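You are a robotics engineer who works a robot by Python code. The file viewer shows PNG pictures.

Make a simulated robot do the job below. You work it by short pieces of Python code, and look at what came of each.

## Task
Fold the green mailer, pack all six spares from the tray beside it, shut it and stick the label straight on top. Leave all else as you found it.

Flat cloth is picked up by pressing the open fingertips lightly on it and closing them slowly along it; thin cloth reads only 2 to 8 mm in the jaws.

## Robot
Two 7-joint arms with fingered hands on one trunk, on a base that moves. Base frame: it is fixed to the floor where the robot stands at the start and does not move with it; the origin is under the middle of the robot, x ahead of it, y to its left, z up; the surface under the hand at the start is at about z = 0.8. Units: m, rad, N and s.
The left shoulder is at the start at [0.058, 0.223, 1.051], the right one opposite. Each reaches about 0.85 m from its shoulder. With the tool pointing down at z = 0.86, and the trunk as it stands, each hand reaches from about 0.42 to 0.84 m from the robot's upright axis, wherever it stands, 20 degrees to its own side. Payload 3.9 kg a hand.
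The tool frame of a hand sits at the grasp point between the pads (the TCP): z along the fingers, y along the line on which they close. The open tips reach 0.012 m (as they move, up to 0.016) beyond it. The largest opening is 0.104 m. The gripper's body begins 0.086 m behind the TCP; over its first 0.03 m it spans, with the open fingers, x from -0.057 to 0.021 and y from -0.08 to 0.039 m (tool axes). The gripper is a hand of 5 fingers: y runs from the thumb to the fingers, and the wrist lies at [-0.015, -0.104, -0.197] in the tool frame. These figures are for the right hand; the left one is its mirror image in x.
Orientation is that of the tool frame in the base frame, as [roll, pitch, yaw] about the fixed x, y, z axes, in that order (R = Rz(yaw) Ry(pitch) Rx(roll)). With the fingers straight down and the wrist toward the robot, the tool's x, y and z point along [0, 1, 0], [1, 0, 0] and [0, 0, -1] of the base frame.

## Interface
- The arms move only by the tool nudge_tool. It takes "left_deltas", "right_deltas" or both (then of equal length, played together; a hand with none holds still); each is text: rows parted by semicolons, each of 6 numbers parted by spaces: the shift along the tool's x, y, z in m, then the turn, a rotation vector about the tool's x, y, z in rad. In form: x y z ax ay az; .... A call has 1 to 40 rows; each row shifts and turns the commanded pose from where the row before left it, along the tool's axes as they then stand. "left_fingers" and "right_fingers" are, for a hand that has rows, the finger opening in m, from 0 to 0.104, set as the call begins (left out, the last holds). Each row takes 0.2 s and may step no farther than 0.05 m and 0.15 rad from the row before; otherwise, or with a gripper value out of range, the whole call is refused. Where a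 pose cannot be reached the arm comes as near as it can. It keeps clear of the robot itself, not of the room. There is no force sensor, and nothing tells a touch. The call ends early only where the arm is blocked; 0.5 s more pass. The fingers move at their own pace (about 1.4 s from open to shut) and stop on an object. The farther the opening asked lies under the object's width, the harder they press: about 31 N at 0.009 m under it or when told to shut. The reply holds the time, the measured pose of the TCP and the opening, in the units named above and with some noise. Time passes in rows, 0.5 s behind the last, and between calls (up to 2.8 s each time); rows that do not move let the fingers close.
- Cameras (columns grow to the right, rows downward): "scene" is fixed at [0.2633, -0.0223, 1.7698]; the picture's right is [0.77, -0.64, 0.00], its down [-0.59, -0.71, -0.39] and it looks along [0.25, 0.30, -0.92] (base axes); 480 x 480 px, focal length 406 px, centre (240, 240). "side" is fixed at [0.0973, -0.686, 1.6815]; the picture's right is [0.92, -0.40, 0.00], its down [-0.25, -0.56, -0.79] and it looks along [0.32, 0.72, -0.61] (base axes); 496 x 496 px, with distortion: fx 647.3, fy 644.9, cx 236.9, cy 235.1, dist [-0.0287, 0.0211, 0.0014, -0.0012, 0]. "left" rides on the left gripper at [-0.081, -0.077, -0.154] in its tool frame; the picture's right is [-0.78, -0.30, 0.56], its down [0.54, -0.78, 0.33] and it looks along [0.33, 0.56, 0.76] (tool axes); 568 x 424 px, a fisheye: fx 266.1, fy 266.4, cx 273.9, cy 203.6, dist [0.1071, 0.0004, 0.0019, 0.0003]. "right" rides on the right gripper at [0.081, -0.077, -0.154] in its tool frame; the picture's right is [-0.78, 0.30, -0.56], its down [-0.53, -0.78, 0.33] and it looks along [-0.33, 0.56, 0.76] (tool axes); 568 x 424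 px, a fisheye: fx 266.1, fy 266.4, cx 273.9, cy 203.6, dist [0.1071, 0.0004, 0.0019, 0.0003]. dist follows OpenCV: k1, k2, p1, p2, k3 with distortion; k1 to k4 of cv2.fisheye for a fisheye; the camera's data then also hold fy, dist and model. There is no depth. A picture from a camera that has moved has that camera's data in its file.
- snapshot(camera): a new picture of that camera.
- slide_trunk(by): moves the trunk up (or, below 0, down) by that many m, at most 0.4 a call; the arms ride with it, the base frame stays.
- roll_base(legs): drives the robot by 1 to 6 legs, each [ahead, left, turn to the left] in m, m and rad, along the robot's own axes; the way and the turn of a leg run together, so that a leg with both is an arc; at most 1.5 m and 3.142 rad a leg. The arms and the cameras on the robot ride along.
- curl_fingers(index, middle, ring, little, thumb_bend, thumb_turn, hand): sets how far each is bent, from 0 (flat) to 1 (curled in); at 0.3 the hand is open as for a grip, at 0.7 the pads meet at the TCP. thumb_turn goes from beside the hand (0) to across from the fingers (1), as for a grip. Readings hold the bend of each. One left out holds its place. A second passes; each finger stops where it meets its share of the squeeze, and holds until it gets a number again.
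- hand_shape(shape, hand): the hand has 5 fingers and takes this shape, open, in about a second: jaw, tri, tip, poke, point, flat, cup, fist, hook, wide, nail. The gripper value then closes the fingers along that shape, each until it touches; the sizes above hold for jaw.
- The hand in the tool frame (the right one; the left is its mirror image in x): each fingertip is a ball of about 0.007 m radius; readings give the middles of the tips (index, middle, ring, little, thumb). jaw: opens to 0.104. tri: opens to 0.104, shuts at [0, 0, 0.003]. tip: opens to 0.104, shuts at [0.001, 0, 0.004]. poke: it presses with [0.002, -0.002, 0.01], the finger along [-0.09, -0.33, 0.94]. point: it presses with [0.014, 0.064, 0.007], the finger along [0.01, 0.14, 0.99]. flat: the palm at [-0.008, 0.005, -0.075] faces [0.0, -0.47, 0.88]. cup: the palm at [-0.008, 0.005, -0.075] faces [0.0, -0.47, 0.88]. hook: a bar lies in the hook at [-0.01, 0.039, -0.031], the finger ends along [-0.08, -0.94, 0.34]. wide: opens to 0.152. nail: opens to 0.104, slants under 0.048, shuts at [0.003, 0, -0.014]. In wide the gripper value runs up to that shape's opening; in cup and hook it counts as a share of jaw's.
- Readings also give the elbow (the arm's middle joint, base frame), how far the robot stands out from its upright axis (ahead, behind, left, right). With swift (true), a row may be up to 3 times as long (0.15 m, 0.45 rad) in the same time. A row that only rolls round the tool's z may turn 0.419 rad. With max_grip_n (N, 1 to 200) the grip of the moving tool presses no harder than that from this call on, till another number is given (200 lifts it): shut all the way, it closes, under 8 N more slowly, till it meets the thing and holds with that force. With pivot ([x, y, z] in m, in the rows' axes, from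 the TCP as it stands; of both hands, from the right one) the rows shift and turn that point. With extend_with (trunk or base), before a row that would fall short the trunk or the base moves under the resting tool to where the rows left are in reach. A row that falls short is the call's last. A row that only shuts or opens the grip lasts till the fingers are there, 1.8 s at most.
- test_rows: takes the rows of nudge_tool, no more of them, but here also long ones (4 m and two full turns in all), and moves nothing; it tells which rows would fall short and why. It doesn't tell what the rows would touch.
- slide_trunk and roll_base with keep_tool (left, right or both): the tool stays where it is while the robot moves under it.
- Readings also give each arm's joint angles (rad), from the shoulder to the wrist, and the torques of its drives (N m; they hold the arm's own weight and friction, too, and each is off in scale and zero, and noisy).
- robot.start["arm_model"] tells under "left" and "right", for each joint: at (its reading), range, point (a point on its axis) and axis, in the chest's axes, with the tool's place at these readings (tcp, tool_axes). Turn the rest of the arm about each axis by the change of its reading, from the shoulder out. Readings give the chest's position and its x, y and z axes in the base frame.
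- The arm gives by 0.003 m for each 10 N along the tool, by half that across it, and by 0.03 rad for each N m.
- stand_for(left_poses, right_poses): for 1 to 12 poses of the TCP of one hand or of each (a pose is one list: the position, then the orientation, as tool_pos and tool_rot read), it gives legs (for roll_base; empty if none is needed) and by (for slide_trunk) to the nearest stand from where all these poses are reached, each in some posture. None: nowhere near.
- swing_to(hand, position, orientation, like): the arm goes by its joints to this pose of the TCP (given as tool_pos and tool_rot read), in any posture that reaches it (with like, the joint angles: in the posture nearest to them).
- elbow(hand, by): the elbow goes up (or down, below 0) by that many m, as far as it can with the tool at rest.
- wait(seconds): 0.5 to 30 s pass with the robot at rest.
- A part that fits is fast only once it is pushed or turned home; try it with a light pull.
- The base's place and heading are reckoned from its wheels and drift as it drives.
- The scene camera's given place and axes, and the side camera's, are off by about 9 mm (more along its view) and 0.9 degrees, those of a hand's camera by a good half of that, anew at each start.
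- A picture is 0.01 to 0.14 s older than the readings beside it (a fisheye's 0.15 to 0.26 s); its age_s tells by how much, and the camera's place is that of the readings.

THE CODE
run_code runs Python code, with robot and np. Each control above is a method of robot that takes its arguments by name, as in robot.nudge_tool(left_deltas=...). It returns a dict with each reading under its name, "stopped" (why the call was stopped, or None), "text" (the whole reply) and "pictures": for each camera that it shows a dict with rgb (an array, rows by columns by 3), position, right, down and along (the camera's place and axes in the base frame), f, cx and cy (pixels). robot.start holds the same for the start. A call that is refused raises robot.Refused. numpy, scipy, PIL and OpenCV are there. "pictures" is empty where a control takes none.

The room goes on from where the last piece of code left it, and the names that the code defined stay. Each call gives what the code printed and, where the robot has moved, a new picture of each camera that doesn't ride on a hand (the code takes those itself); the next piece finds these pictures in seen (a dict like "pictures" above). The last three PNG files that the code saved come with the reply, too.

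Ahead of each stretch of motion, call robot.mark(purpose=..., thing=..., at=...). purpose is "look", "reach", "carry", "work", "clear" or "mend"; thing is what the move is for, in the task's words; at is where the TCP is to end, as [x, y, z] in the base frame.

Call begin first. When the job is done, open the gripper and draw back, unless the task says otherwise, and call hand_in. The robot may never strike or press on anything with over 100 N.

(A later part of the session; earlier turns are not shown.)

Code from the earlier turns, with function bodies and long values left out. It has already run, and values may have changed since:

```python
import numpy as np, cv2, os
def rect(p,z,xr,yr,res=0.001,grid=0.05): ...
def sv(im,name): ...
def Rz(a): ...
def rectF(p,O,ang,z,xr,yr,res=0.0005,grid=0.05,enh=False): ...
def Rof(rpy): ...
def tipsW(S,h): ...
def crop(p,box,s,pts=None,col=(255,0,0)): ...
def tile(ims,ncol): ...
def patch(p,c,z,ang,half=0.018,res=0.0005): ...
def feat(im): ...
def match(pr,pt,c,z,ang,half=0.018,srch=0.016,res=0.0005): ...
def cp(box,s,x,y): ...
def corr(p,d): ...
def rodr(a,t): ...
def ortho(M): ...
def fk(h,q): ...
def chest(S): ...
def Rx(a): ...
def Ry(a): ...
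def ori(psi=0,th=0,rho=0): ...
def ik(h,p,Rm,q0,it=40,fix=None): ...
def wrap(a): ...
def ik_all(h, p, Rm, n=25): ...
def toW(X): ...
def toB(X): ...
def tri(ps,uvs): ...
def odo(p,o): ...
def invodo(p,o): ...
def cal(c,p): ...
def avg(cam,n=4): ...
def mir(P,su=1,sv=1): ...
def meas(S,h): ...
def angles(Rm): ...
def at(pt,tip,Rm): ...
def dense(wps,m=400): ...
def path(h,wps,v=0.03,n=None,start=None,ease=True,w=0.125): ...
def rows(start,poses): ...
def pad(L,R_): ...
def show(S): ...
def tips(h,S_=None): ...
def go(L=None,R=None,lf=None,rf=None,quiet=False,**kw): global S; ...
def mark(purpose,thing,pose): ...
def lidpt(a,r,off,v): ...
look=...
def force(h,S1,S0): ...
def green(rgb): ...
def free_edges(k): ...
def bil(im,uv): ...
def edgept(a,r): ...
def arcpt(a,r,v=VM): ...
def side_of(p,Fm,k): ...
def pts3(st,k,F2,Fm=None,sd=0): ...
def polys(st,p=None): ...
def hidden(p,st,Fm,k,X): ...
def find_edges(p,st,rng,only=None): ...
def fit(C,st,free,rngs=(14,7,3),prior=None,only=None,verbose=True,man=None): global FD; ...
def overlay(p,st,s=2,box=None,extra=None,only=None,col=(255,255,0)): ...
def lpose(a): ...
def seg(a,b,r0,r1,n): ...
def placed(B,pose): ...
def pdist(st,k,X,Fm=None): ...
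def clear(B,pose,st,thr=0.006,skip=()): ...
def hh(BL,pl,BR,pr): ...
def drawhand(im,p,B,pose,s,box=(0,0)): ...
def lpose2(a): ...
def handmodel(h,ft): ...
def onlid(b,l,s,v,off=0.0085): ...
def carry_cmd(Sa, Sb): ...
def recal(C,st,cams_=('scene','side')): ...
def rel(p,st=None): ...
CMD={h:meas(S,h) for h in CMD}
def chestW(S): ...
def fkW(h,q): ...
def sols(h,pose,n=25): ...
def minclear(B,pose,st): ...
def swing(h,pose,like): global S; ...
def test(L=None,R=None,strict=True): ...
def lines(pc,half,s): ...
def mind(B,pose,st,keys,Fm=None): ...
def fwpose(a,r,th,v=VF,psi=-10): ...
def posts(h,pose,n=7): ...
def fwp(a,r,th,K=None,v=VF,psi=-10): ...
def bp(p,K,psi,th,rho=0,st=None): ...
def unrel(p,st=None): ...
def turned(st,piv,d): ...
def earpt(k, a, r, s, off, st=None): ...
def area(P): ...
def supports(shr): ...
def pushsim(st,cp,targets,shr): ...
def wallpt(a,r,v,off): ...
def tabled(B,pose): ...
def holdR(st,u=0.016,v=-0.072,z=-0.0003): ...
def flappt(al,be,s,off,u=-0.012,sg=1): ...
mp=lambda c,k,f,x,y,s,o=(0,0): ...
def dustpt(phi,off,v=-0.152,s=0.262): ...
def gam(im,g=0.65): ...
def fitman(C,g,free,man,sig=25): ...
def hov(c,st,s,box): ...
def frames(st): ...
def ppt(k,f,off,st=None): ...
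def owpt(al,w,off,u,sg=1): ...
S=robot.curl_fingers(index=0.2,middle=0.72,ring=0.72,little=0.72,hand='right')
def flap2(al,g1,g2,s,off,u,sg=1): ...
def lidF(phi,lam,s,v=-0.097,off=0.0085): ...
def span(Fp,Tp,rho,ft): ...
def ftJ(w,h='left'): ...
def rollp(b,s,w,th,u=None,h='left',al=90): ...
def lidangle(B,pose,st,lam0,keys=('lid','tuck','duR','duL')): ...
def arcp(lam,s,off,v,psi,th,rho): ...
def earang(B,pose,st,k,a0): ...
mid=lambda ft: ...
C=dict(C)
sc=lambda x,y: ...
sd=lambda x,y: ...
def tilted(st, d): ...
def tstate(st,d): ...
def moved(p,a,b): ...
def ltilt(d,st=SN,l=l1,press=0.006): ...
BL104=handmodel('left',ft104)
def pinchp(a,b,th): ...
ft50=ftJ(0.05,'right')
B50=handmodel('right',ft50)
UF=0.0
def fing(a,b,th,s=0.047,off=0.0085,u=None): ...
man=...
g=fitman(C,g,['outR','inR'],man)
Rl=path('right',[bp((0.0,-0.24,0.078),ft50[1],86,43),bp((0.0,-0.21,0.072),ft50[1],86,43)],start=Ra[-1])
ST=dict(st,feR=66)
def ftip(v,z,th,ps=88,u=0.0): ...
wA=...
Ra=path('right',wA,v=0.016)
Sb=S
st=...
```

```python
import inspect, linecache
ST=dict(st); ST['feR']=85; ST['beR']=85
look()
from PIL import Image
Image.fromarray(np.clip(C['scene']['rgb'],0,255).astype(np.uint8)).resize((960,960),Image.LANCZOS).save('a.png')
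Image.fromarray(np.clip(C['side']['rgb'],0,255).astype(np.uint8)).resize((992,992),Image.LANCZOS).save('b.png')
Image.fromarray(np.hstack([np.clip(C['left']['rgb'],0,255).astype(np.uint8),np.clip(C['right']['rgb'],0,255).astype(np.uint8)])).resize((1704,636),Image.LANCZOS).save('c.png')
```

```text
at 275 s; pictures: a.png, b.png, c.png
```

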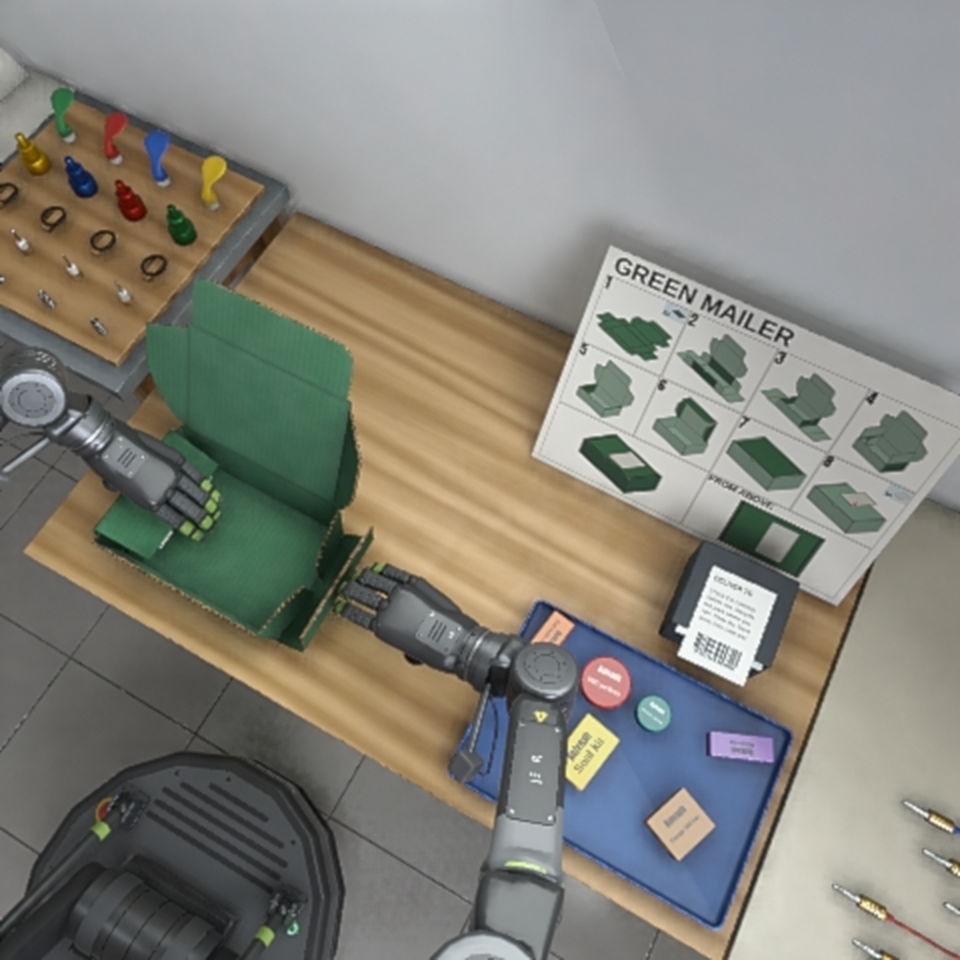

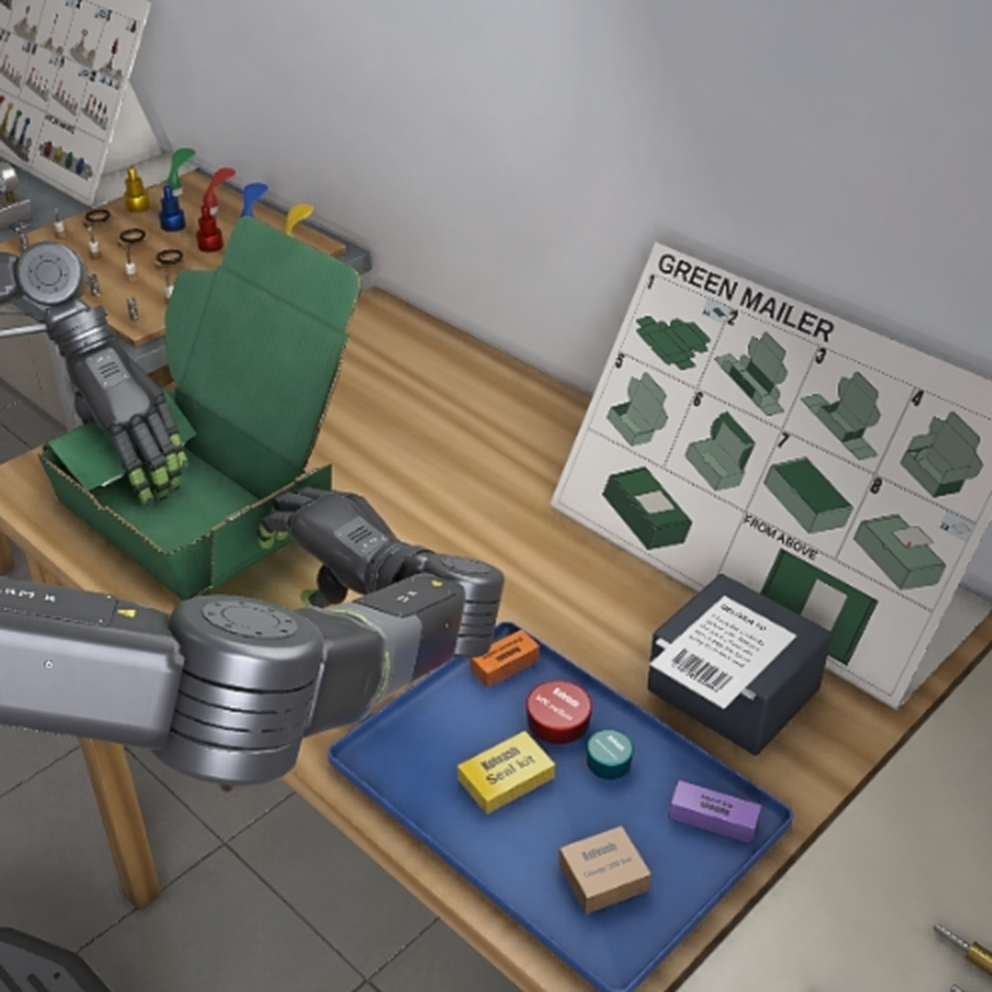

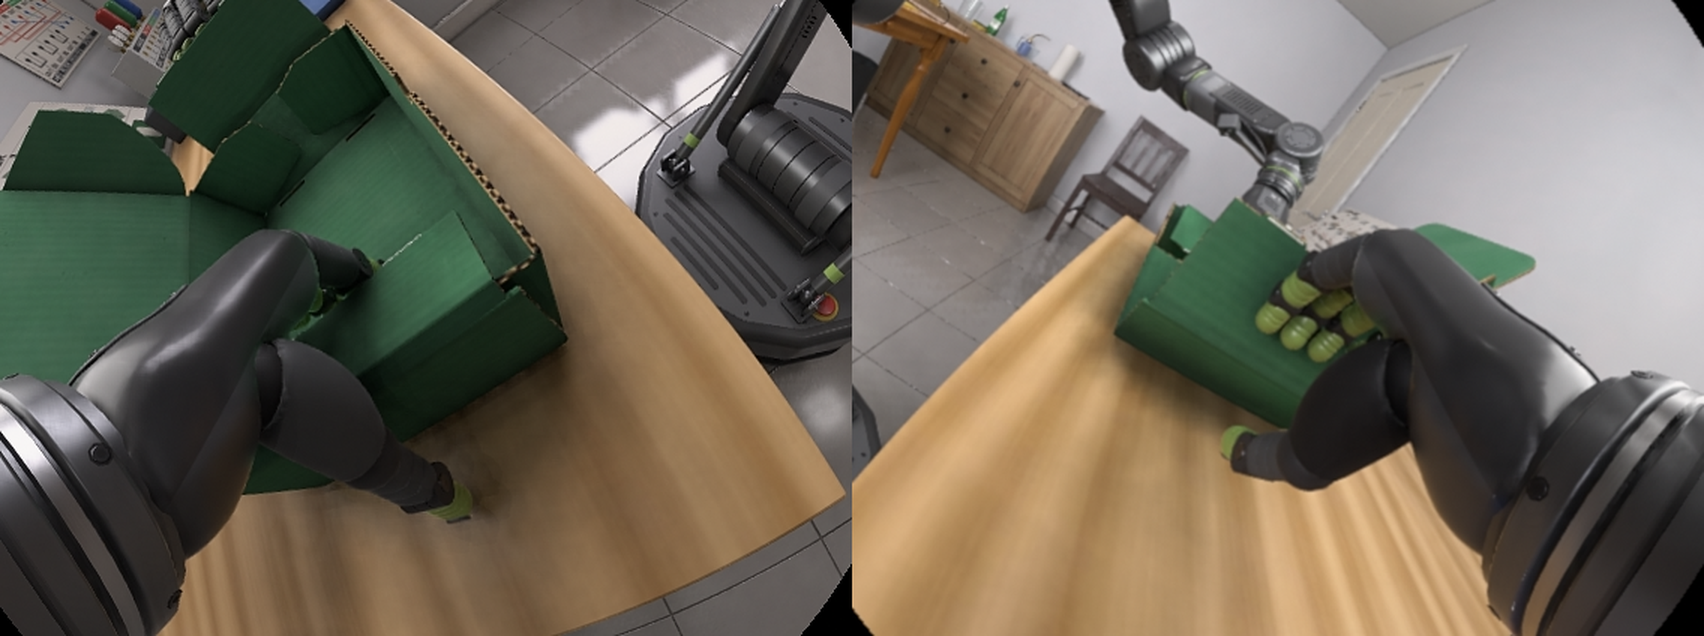

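```python
names=[k for k in linecache.cache.keys() if k.startswith('code')]
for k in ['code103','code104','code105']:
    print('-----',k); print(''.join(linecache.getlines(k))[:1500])
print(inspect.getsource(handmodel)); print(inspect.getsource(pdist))
print(ft50, UF)
show(S)
print(unrel(tips('right')).round(4)); print(unrel(tips('left')).round(4))
```

```text
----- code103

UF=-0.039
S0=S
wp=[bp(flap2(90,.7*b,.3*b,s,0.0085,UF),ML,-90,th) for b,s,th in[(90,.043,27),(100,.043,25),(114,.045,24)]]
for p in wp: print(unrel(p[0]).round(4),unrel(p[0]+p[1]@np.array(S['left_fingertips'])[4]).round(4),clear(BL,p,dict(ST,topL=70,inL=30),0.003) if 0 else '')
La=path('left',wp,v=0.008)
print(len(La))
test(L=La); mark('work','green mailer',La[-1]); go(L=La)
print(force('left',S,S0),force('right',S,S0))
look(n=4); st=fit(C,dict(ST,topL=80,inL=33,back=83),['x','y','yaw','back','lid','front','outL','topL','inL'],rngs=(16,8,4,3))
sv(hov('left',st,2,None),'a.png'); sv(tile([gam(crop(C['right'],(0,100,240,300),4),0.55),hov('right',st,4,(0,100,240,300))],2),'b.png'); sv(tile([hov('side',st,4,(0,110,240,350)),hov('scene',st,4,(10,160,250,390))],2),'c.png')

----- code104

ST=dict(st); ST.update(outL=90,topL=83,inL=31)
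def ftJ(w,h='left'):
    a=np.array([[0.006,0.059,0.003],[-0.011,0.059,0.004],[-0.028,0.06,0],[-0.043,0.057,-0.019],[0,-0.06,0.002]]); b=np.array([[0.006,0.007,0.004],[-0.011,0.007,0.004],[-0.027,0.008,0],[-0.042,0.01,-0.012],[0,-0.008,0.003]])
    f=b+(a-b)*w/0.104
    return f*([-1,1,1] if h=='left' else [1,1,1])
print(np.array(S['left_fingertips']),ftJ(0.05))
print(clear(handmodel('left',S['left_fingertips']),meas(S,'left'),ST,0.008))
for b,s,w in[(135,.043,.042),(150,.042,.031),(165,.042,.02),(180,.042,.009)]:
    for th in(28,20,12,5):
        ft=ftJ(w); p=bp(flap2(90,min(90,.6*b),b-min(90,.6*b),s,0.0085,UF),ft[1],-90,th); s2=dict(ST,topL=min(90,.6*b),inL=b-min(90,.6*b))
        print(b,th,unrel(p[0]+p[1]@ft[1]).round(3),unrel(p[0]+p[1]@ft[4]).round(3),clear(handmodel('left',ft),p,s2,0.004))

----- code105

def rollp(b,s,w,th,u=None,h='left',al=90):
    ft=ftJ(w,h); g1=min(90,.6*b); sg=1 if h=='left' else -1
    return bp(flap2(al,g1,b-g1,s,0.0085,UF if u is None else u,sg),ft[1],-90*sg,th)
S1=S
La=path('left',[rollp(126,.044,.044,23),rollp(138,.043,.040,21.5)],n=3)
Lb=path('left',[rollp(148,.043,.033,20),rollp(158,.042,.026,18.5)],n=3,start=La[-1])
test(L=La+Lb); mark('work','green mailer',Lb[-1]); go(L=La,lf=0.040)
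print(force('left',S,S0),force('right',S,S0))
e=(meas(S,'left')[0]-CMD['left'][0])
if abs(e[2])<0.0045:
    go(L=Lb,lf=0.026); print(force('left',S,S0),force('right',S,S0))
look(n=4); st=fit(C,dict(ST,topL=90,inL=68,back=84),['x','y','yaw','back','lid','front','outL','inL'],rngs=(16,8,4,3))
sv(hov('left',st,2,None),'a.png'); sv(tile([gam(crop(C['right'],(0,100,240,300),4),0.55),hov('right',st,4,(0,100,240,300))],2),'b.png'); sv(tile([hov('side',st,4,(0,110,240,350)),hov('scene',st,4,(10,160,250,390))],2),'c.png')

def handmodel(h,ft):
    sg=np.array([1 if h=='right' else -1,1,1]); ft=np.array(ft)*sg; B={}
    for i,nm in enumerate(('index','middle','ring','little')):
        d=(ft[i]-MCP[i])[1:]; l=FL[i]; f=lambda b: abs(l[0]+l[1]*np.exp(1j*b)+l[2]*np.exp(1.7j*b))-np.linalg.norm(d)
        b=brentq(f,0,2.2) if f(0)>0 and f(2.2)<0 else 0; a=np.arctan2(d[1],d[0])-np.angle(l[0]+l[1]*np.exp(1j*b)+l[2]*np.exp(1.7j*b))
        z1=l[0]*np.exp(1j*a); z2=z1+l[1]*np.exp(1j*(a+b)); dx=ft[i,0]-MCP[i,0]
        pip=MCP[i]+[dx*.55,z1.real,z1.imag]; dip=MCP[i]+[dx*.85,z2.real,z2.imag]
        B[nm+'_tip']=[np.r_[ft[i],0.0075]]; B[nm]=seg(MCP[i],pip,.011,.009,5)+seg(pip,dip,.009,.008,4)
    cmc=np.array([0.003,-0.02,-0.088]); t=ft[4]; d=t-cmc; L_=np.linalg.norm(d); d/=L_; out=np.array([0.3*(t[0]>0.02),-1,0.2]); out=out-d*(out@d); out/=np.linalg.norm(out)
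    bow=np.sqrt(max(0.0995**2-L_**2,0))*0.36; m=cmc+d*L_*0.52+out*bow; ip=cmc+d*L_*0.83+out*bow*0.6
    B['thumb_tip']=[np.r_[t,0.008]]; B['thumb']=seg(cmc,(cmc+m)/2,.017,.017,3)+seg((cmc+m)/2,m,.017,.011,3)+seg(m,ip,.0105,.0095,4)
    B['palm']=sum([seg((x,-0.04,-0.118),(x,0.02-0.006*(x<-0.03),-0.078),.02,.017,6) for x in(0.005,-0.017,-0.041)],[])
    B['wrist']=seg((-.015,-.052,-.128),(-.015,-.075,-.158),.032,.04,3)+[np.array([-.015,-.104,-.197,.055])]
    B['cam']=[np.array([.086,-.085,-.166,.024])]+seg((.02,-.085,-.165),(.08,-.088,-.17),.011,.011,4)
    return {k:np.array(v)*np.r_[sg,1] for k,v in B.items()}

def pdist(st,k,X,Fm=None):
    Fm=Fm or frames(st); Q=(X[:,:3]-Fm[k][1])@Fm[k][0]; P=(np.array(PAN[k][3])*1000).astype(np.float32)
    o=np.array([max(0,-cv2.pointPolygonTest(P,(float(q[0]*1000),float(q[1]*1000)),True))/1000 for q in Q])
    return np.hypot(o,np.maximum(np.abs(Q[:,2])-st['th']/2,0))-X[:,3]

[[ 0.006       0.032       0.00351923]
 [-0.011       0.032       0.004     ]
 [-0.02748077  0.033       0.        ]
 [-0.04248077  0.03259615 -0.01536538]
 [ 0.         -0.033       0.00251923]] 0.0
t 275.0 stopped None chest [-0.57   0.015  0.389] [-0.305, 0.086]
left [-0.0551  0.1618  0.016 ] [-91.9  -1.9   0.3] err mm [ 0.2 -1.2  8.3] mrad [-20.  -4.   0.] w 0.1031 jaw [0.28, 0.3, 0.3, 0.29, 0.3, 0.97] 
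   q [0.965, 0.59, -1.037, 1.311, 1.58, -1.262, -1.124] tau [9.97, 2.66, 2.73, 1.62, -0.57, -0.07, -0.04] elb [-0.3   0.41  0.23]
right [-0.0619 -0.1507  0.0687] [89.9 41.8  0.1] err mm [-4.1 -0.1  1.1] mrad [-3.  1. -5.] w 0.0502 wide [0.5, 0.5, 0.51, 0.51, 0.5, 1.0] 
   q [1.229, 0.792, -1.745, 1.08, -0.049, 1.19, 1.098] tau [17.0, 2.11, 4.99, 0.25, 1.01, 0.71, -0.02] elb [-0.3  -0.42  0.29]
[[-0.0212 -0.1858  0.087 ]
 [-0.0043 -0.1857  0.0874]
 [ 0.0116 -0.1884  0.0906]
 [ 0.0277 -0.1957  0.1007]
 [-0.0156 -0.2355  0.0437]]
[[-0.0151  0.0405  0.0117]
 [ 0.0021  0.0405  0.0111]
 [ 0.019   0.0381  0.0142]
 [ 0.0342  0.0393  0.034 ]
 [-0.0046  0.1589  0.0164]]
at 275 s; pictures: none, as the robot has not moved
```

```python
ST=dict(st,feR=85,beR=85); UF=0.0
seq=[(64,32,43),(76,39,40),(87,47,37),(90,60,33)]
wA=[fing(a,b,th) for a,b,th in seq]
for (a,b,th),p in zip(seq,wA):
    s2=dict(ST,outR=a,topR=b*.6,inR=b*.4,feR=90,beR=90)
    print(a,b,unrel(p[0]+p[1]@ft50[1]).round(3),unrel(p[0]+p[1]@ft50[4]).round(3),clear(B50,p,s2,0.004),hh(BL104,CMD['left'],B50,p))
Ra=path('right',wA,v=0.012)
fut=[fing(90,74,30)]+[rollp(b,s,w,th,0.0,'right') for b,s,w,th in[(100,.044,.05,25),(114,.045,.05,24),(138,.043,.04,21),(158,.042,.026,18.5)]]
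print(len(Ra)); test(R=Ra+path('right',fut,start=Ra[-1],v=0.02))
mark('work','green mailer',Ra[-1]); Sb=S; go(R=Ra); print(force('right',S,Sb),force('left',S,Sb))
look(n=4); st=fit(C,dict(ST,outR=88,topR=40,inR=22,feR=90,beR=90),['x','y','yaw','back','front','lid','outR','topR','inR'],rngs=(16,10,5,3),prior={'back':3,'front':3,'x':0.003})
print(unrel(tips('right'),st).round(3))
sv(tile([gam(crop(C['left'],(90,0,330,200),4),0.5),hov('left',st,4,(90,0,330,200))],2),'a.png'); sv(tile([gam(crop(C['right'],(120,100,360,320),4),0.6),hov('right',st,4,(120,100,360,320))],2),'b.png')
sv(tile([hov('side',st,5,(10,180,200,330)),hov('scene',st,5,(40,210,230,360))],2),'c.png')
```

```text
64 32 [ 0.    -0.155  0.118] [-0.011 -0.203  0.075] ['index_tip/inR 0', 'index/inR -1', 'middle_tip/inR 0', 'middle/inR -4', 'ring_tip/inR 2', 'ring/inR 0'] (0.189, 'middle', 'middle_tip')
76 39 [ 0.    -0.123  0.122] [-0.011 -0.174  0.082] ['index_tip/inR 1', 'index/inR 3', 'middle_tip/inR 0', 'middle/inR 0', 'ring_tip/inR 3'] (0.163, 'middle', 'middle_tip')
87 47 [-0.    -0.093  0.117] [-0.011 -0.146  0.079] ['index_tip/inR 1', 'middle_tip/inR 0', 'ring_tip/inR 4'] (0.134, 'middle', 'middle_tip')
90 60 [ 0.    -0.079  0.108] [-0.011 -0.134  0.074] ['index_tip/inR 1', 'middle_tip/inR 0'] (0.117, 'middle', 'middle_tip')
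13
t 278.1 stopped None chest [-0.571  0.015  0.39 ] [-0.305, 0.086]
left [-0.0551  0.1617  0.0163] [-91.9  -1.9   0.4] err mm [ 0.1 -1.3  8.6] mrad [-20.  -6.   0.] w 0.1041 jaw [0.28, 0.3, 0.3, 0.29, 0.3, 0.97] 
   q [0.962, 0.586, -1.037, 1.302, 1.581, -1.26, -1.133] tau [9.73, 2.94, 2.57, 1.24, -0.71, -0.01, -0.07] elb [-0.3   0.41  0.23]
right [-0.0597 -0.0448  0.0958] [90.4 32.9  0.1] err mm [-1.4  0.9  1.7] mrad [-1.  2.  3.] w 0.0507 wide [0.51, 0.51, 0.51, 0.51, 0.5, 1.0] 
   q [1.4, 0.684, -1.852, 1.328, -0.15, 0.822, 1.302] tau [18.39, 0.52, 5.35, 1.42, 0.65, 0.32, 0.11] elb [-0.27 -0.4   0.33]
[ 1.   3.7 -2. ] [ 0.5  0.2 -0.9]
fit {'left': 44, 'right': 90, 'scene': 140, 'side': 98} med 0.35 x=-49.0(0.6) y=63.1(0.5) yaw=0.5(0.1) back=78.6(0.5) front=83.3(0.4) lid=-18.5(0.7) outR=86.7(0.9) topR=62.6(12.2) inR=-4.8(13.5)
[[-0.018 -0.078  0.11 ]
 [-0.    -0.078  0.111]
 [ 0.015 -0.08   0.114]
 [ 0.031 -0.086  0.125]
 [-0.012 -0.134  0.075]]
at 278 s; pictures: scene, side, a.png, b.png, c.png
```

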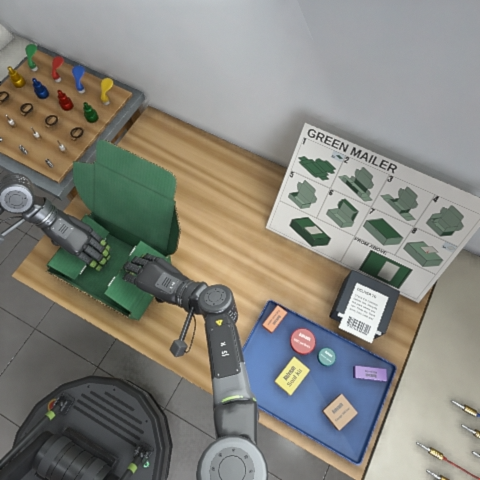

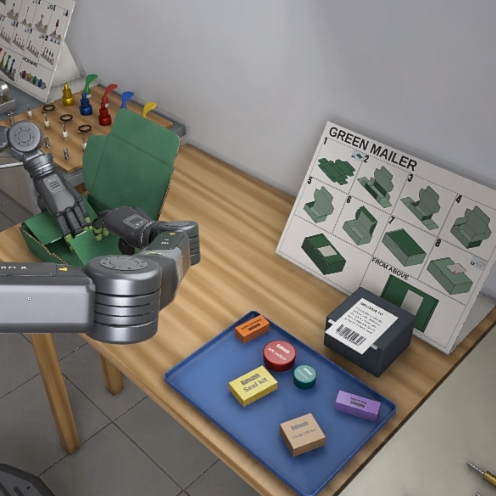

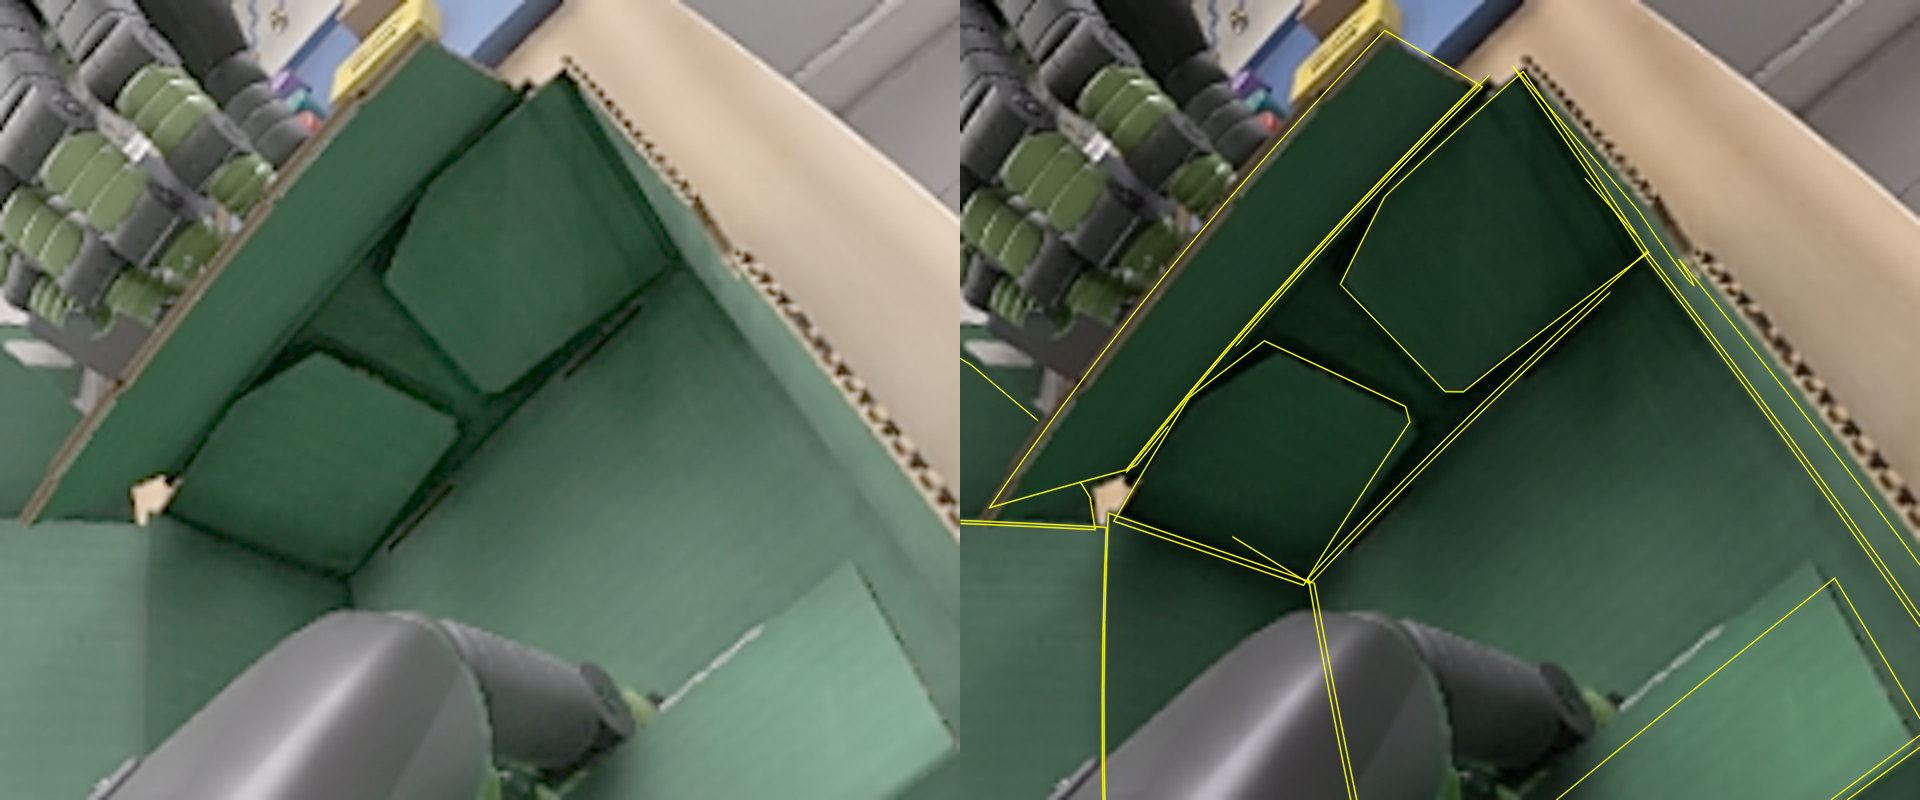

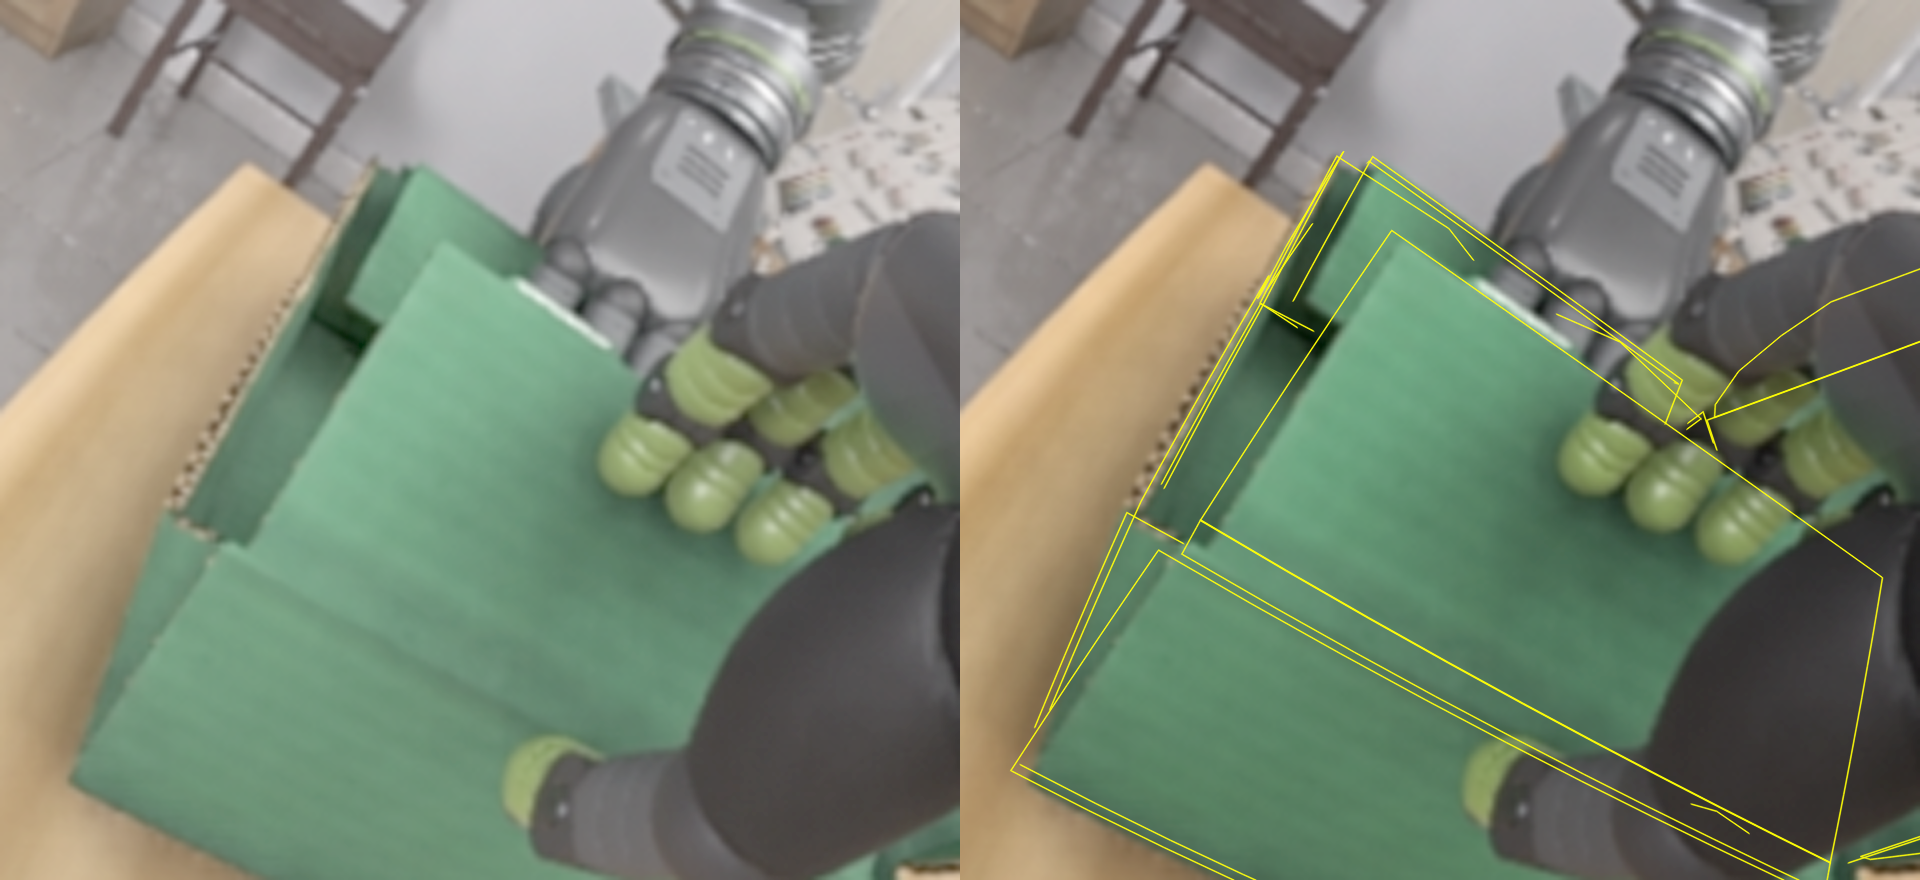

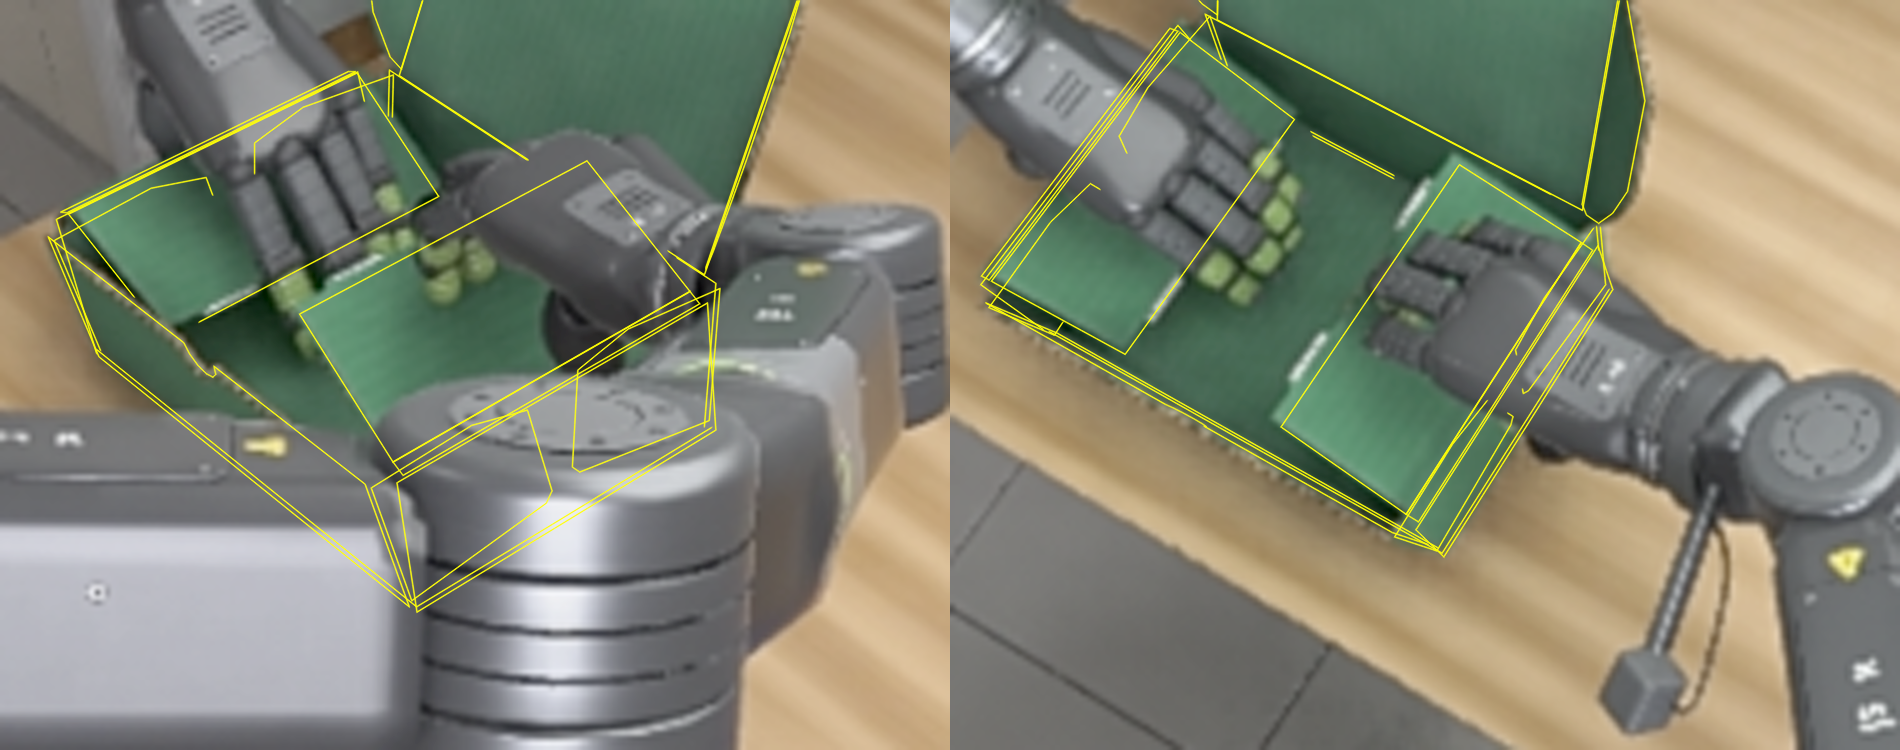

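```python
ST=dict(st,x=-0.0485,y=0.0628,yaw=0.4,front=81,back=80.3,lid=-20.5,outR=90,topR=40,inR=20)
print(np.array(S['right_fingertips']).round(4))
for b,s,w,th in [(74,.048,.05,30),(90,.049,.056,27),(102,.05,.056,25),(114,.05,.056,24),(126,.05,.048,23),(138,.05,.042,21.5),(148,.05,.034,20),(158,.05,.026,18.5),(168,.05,.018,17),(178,.05,.008,16)]:
    ft=ftJ(w,'right'); p=rollp(b,s,w,th,0.0,'right'); g1=min(90,.6*b); s2=dict(ST,topR=g1,inR=b-g1)
    print(b,unrel(p[0]).round(3),unrel(p[0]+p[1]@ft[1]).round(3),unrel(p[0]+p[1]@ft[4]).round(3),clear(handmodel('right',ft),p,s2,0.004))
```

```text
[[ 0.0062  0.0322  0.0042]
 [-0.0112  0.0329  0.0032]
 [-0.0266  0.0328 -0.0001]
 [-0.0428  0.0342 -0.0124]
 [ 0.0002 -0.0337  0.0034]]
74 [-0.011 -0.1    0.085] [-0.    -0.07   0.098] [-0.011 -0.127  0.066] ['index_tip/inR 0', 'middle_tip/inR -0', 'ring_tip/inR 4', 'thumb_tip/feR 3', 'thumb_tip/outR -1', 'thumb_tip/topR 2']
90 [-0.011 -0.097  0.072] [-0.    -0.064  0.084] [-0.011 -0.128  0.053] ['index_tip/inR 0', 'middle_tip/inR -0', 'ring_tip/inR 4', 'thumb_tip/feR 4', 'thumb_tip/outR 0']
102 [-0.011 -0.095  0.061] [ 0.    -0.062  0.073] [-0.011 -0.127  0.044] ['index_tip/inR 0', 'middle_tip/inR -0', 'ring_tip/inR 3', 'thumb_tip/feR 3', 'thumb_tip/outR -1']
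114 [-0.011 -0.097  0.051] [ 0.    -0.063  0.061] [-0.011 -0.129  0.034] ['index_tip/inR -0', 'middle_tip/inR -0', 'ring_tip/inR 3', 'thumb_tip/outR 1']
126 [-0.011 -0.097  0.042] [ 0.    -0.067  0.051] [-0.011 -0.125  0.027] ['index_tip/inR -0', 'middle_tip/inR -0', 'ring_tip/inR 3', 'thumb_tip/feR 1', 'thumb_tip/outR -3']
138 [-0.011 -0.1    0.034] [-0.    -0.072  0.041] [-0.011 -0.126  0.021] ['index_tip/inR -0', 'middle_tip/inR -0', 'ring_tip/inR 2', 'thumb_tip/feR 1', 'thumb_tip/outR -2']
148 [-0.011 -0.102  0.029] [-0.    -0.078  0.034] [-0.011 -0.125  0.018] ['index_tip/inR -0', 'middle_tip/inR -0', 'ring_tip/inR 1', 'thumb_tip/feR 0', 'thumb_tip/outR -3']
158 [-0.011 -0.105  0.026] [ 0.    -0.085  0.028] [-0.011 -0.124  0.017] ['index_tip/inR -0', 'middle_tip/inR -0', 'ring_tip/inR 1', 'little_tip/inR 2', 'thumb_tip/feR 0', 'thumb_tip/outR -3']
168 [-0.011 -0.11   0.024] [ 0.    -0.093  0.024] [-0.011 -0.125  0.016] ['index_tip/inR -0', 'middle_tip/inR -0', 'ring_tip/inR 0', 'little_tip/inR 0', 'thumb_tip/feR 1', 'thumb_tip/outR -3']
178 [-0.011 -0.113  0.023] [-0.    -0.102  0.022] [-0.011 -0.124  0.017] ['index_tip/inR -0', 'middle_tip/inR -0', 'ring_tip/inR -0', 'little_tip/beR 3', 'little_tip/inR -2', 'little/topR 3', 'little/inR 3', 'thumb_tip/feR -0', 'thumb_tip/outR -4']
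at 278 s; pictures: none, as the robot has not moved
```

```python
rp=lambda b,s,w,th:rollp(b,s,w,th,0.0,'right')
Ra=path('right',[rp(76,.048,.06,30),rp(90,.049,.06,27),rp(102,.05,.06,25),rp(114,.05,.06,24)],v=0.009,ease=False)
Rb=path('right',[rp(126,.05,.052,23),rp(138,.05,.046,21.5)],n=3,start=Ra[-1])
Rc=path('right',[rp(148,.05,.037,20),rp(158,.05,.029,18.5)],n=3,start=Rb[-1])
test(R=Ra+Rb+Rc); mark('work','green mailer',Rc[-1]); Sb=S
go(R=Ra,rf=0.06,quiet=True); e=meas(S,'right')[0]-CMD['right'][0]; print(len(Ra),e.round(4),force('right',S,Sb),force('left',S,Sb))
if abs(e[2])<0.005:
    go(R=Rb,rf=0.046,quiet=True); e=meas(S,'right')[0]-CMD['right'][0]; print(e.round(4),force('right',S,Sb),force('left',S,Sb))
    if abs(e[2])<0.005:
        go(R=Rc,rf=0.029,quiet=True); print(force('right',S,Sb),force('left',S,Sb))
show(S)
look(n=4); st=fit(C,dict(ST,outR=90,topR=80,inR=76,feR=90,beR=90),['x','y','yaw','back','front','lid','outR','topR','inR'],rngs=(16,10,5,3),prior={'back':3,'front':3,'x':0.003,'topR':8})
print(unrel(tips('right'),st).round(4))
sv(tile([gam(crop(C['left'],(110,0,350,200),4),0.5),hov('left',st,4,(110,0,350,200))],2),'a.png'); sv(tile([gam(crop(C['right'],(120,100,360,320),4),0.6),hov('right',st,4,(120,100,360,320))],2),'b.png')
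sv(tile([hov('side',st,5,(10,180,200,330)),hov('scene',st,5,(40,210,230,360))],2),'c.png')
```

```text
6 [-0.0017  0.0007  0.0019] [ 0.7 -0.1 -3.1] [-0.4  0.1  0.3]
[-0.0011  0.0027  0.0037] [ 0.6 -1.5 -4.7] [-0.7  0.2 -0. ]
[  1.7  -3.7 -11.4] [-1.2  0.7  1.2]
t 282.3 stopped None chest [-0.573  0.017  0.391] [-0.305, 0.086]
left [-0.0551  0.1623  0.016 ] [-91.8  -1.8   0.4] err mm [ 0.1 -0.7  8.3] mrad [-21.  -6.   1.] w 0.1041 jaw [0.28, 0.3, 0.3, 0.29, 0.3, 0.97] 
   q [0.962, 0.585, -1.038, 1.3, 1.58, -1.258, -1.131] tau [10.03, 3.03, 2.6, 1.64, -0.67, -0.29, -0.03] elb [-0.3   0.41  0.23]
right [-0.0598 -0.0402  0.0321] [90.5 19.1 -0.1] err mm [-1.   3.9  6.8] mrad [10. -1.  2.] w 0.0436 wide [0.51, 0.51, 0.53, 0.55, 0.56, 1.0] 
   q [1.452, 0.569, -2.014, 1.29, -0.284, 0.695, 1.415] tau [13.2, 1.93, 0.85, -1.37, -1.13, -0.34, -0.05] elb [-0.24 -0.37  0.34]
fit {'left': 51, 'right': 77, 'scene': 150, 'side': 92} med 0.3 x=-50.0(0.6) y=62.9(0.5) yaw=0.4(0.1) back=78.7(0.5) front=84.6(0.4) lid=-18.2(0.6) outR=87.7(1.2) topR=77.7(7.1) inR=62.9(12.1)
[[-0.016  -0.0718  0.0393]
 [ 0.0009 -0.0717  0.0394]
 [ 0.0168 -0.0752  0.0428]
 [ 0.0328 -0.0795  0.0533]
 [-0.0113 -0.1264  0.021 ]]
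at 282 s; pictures: scene, side, a.png, b.png, c.png
```

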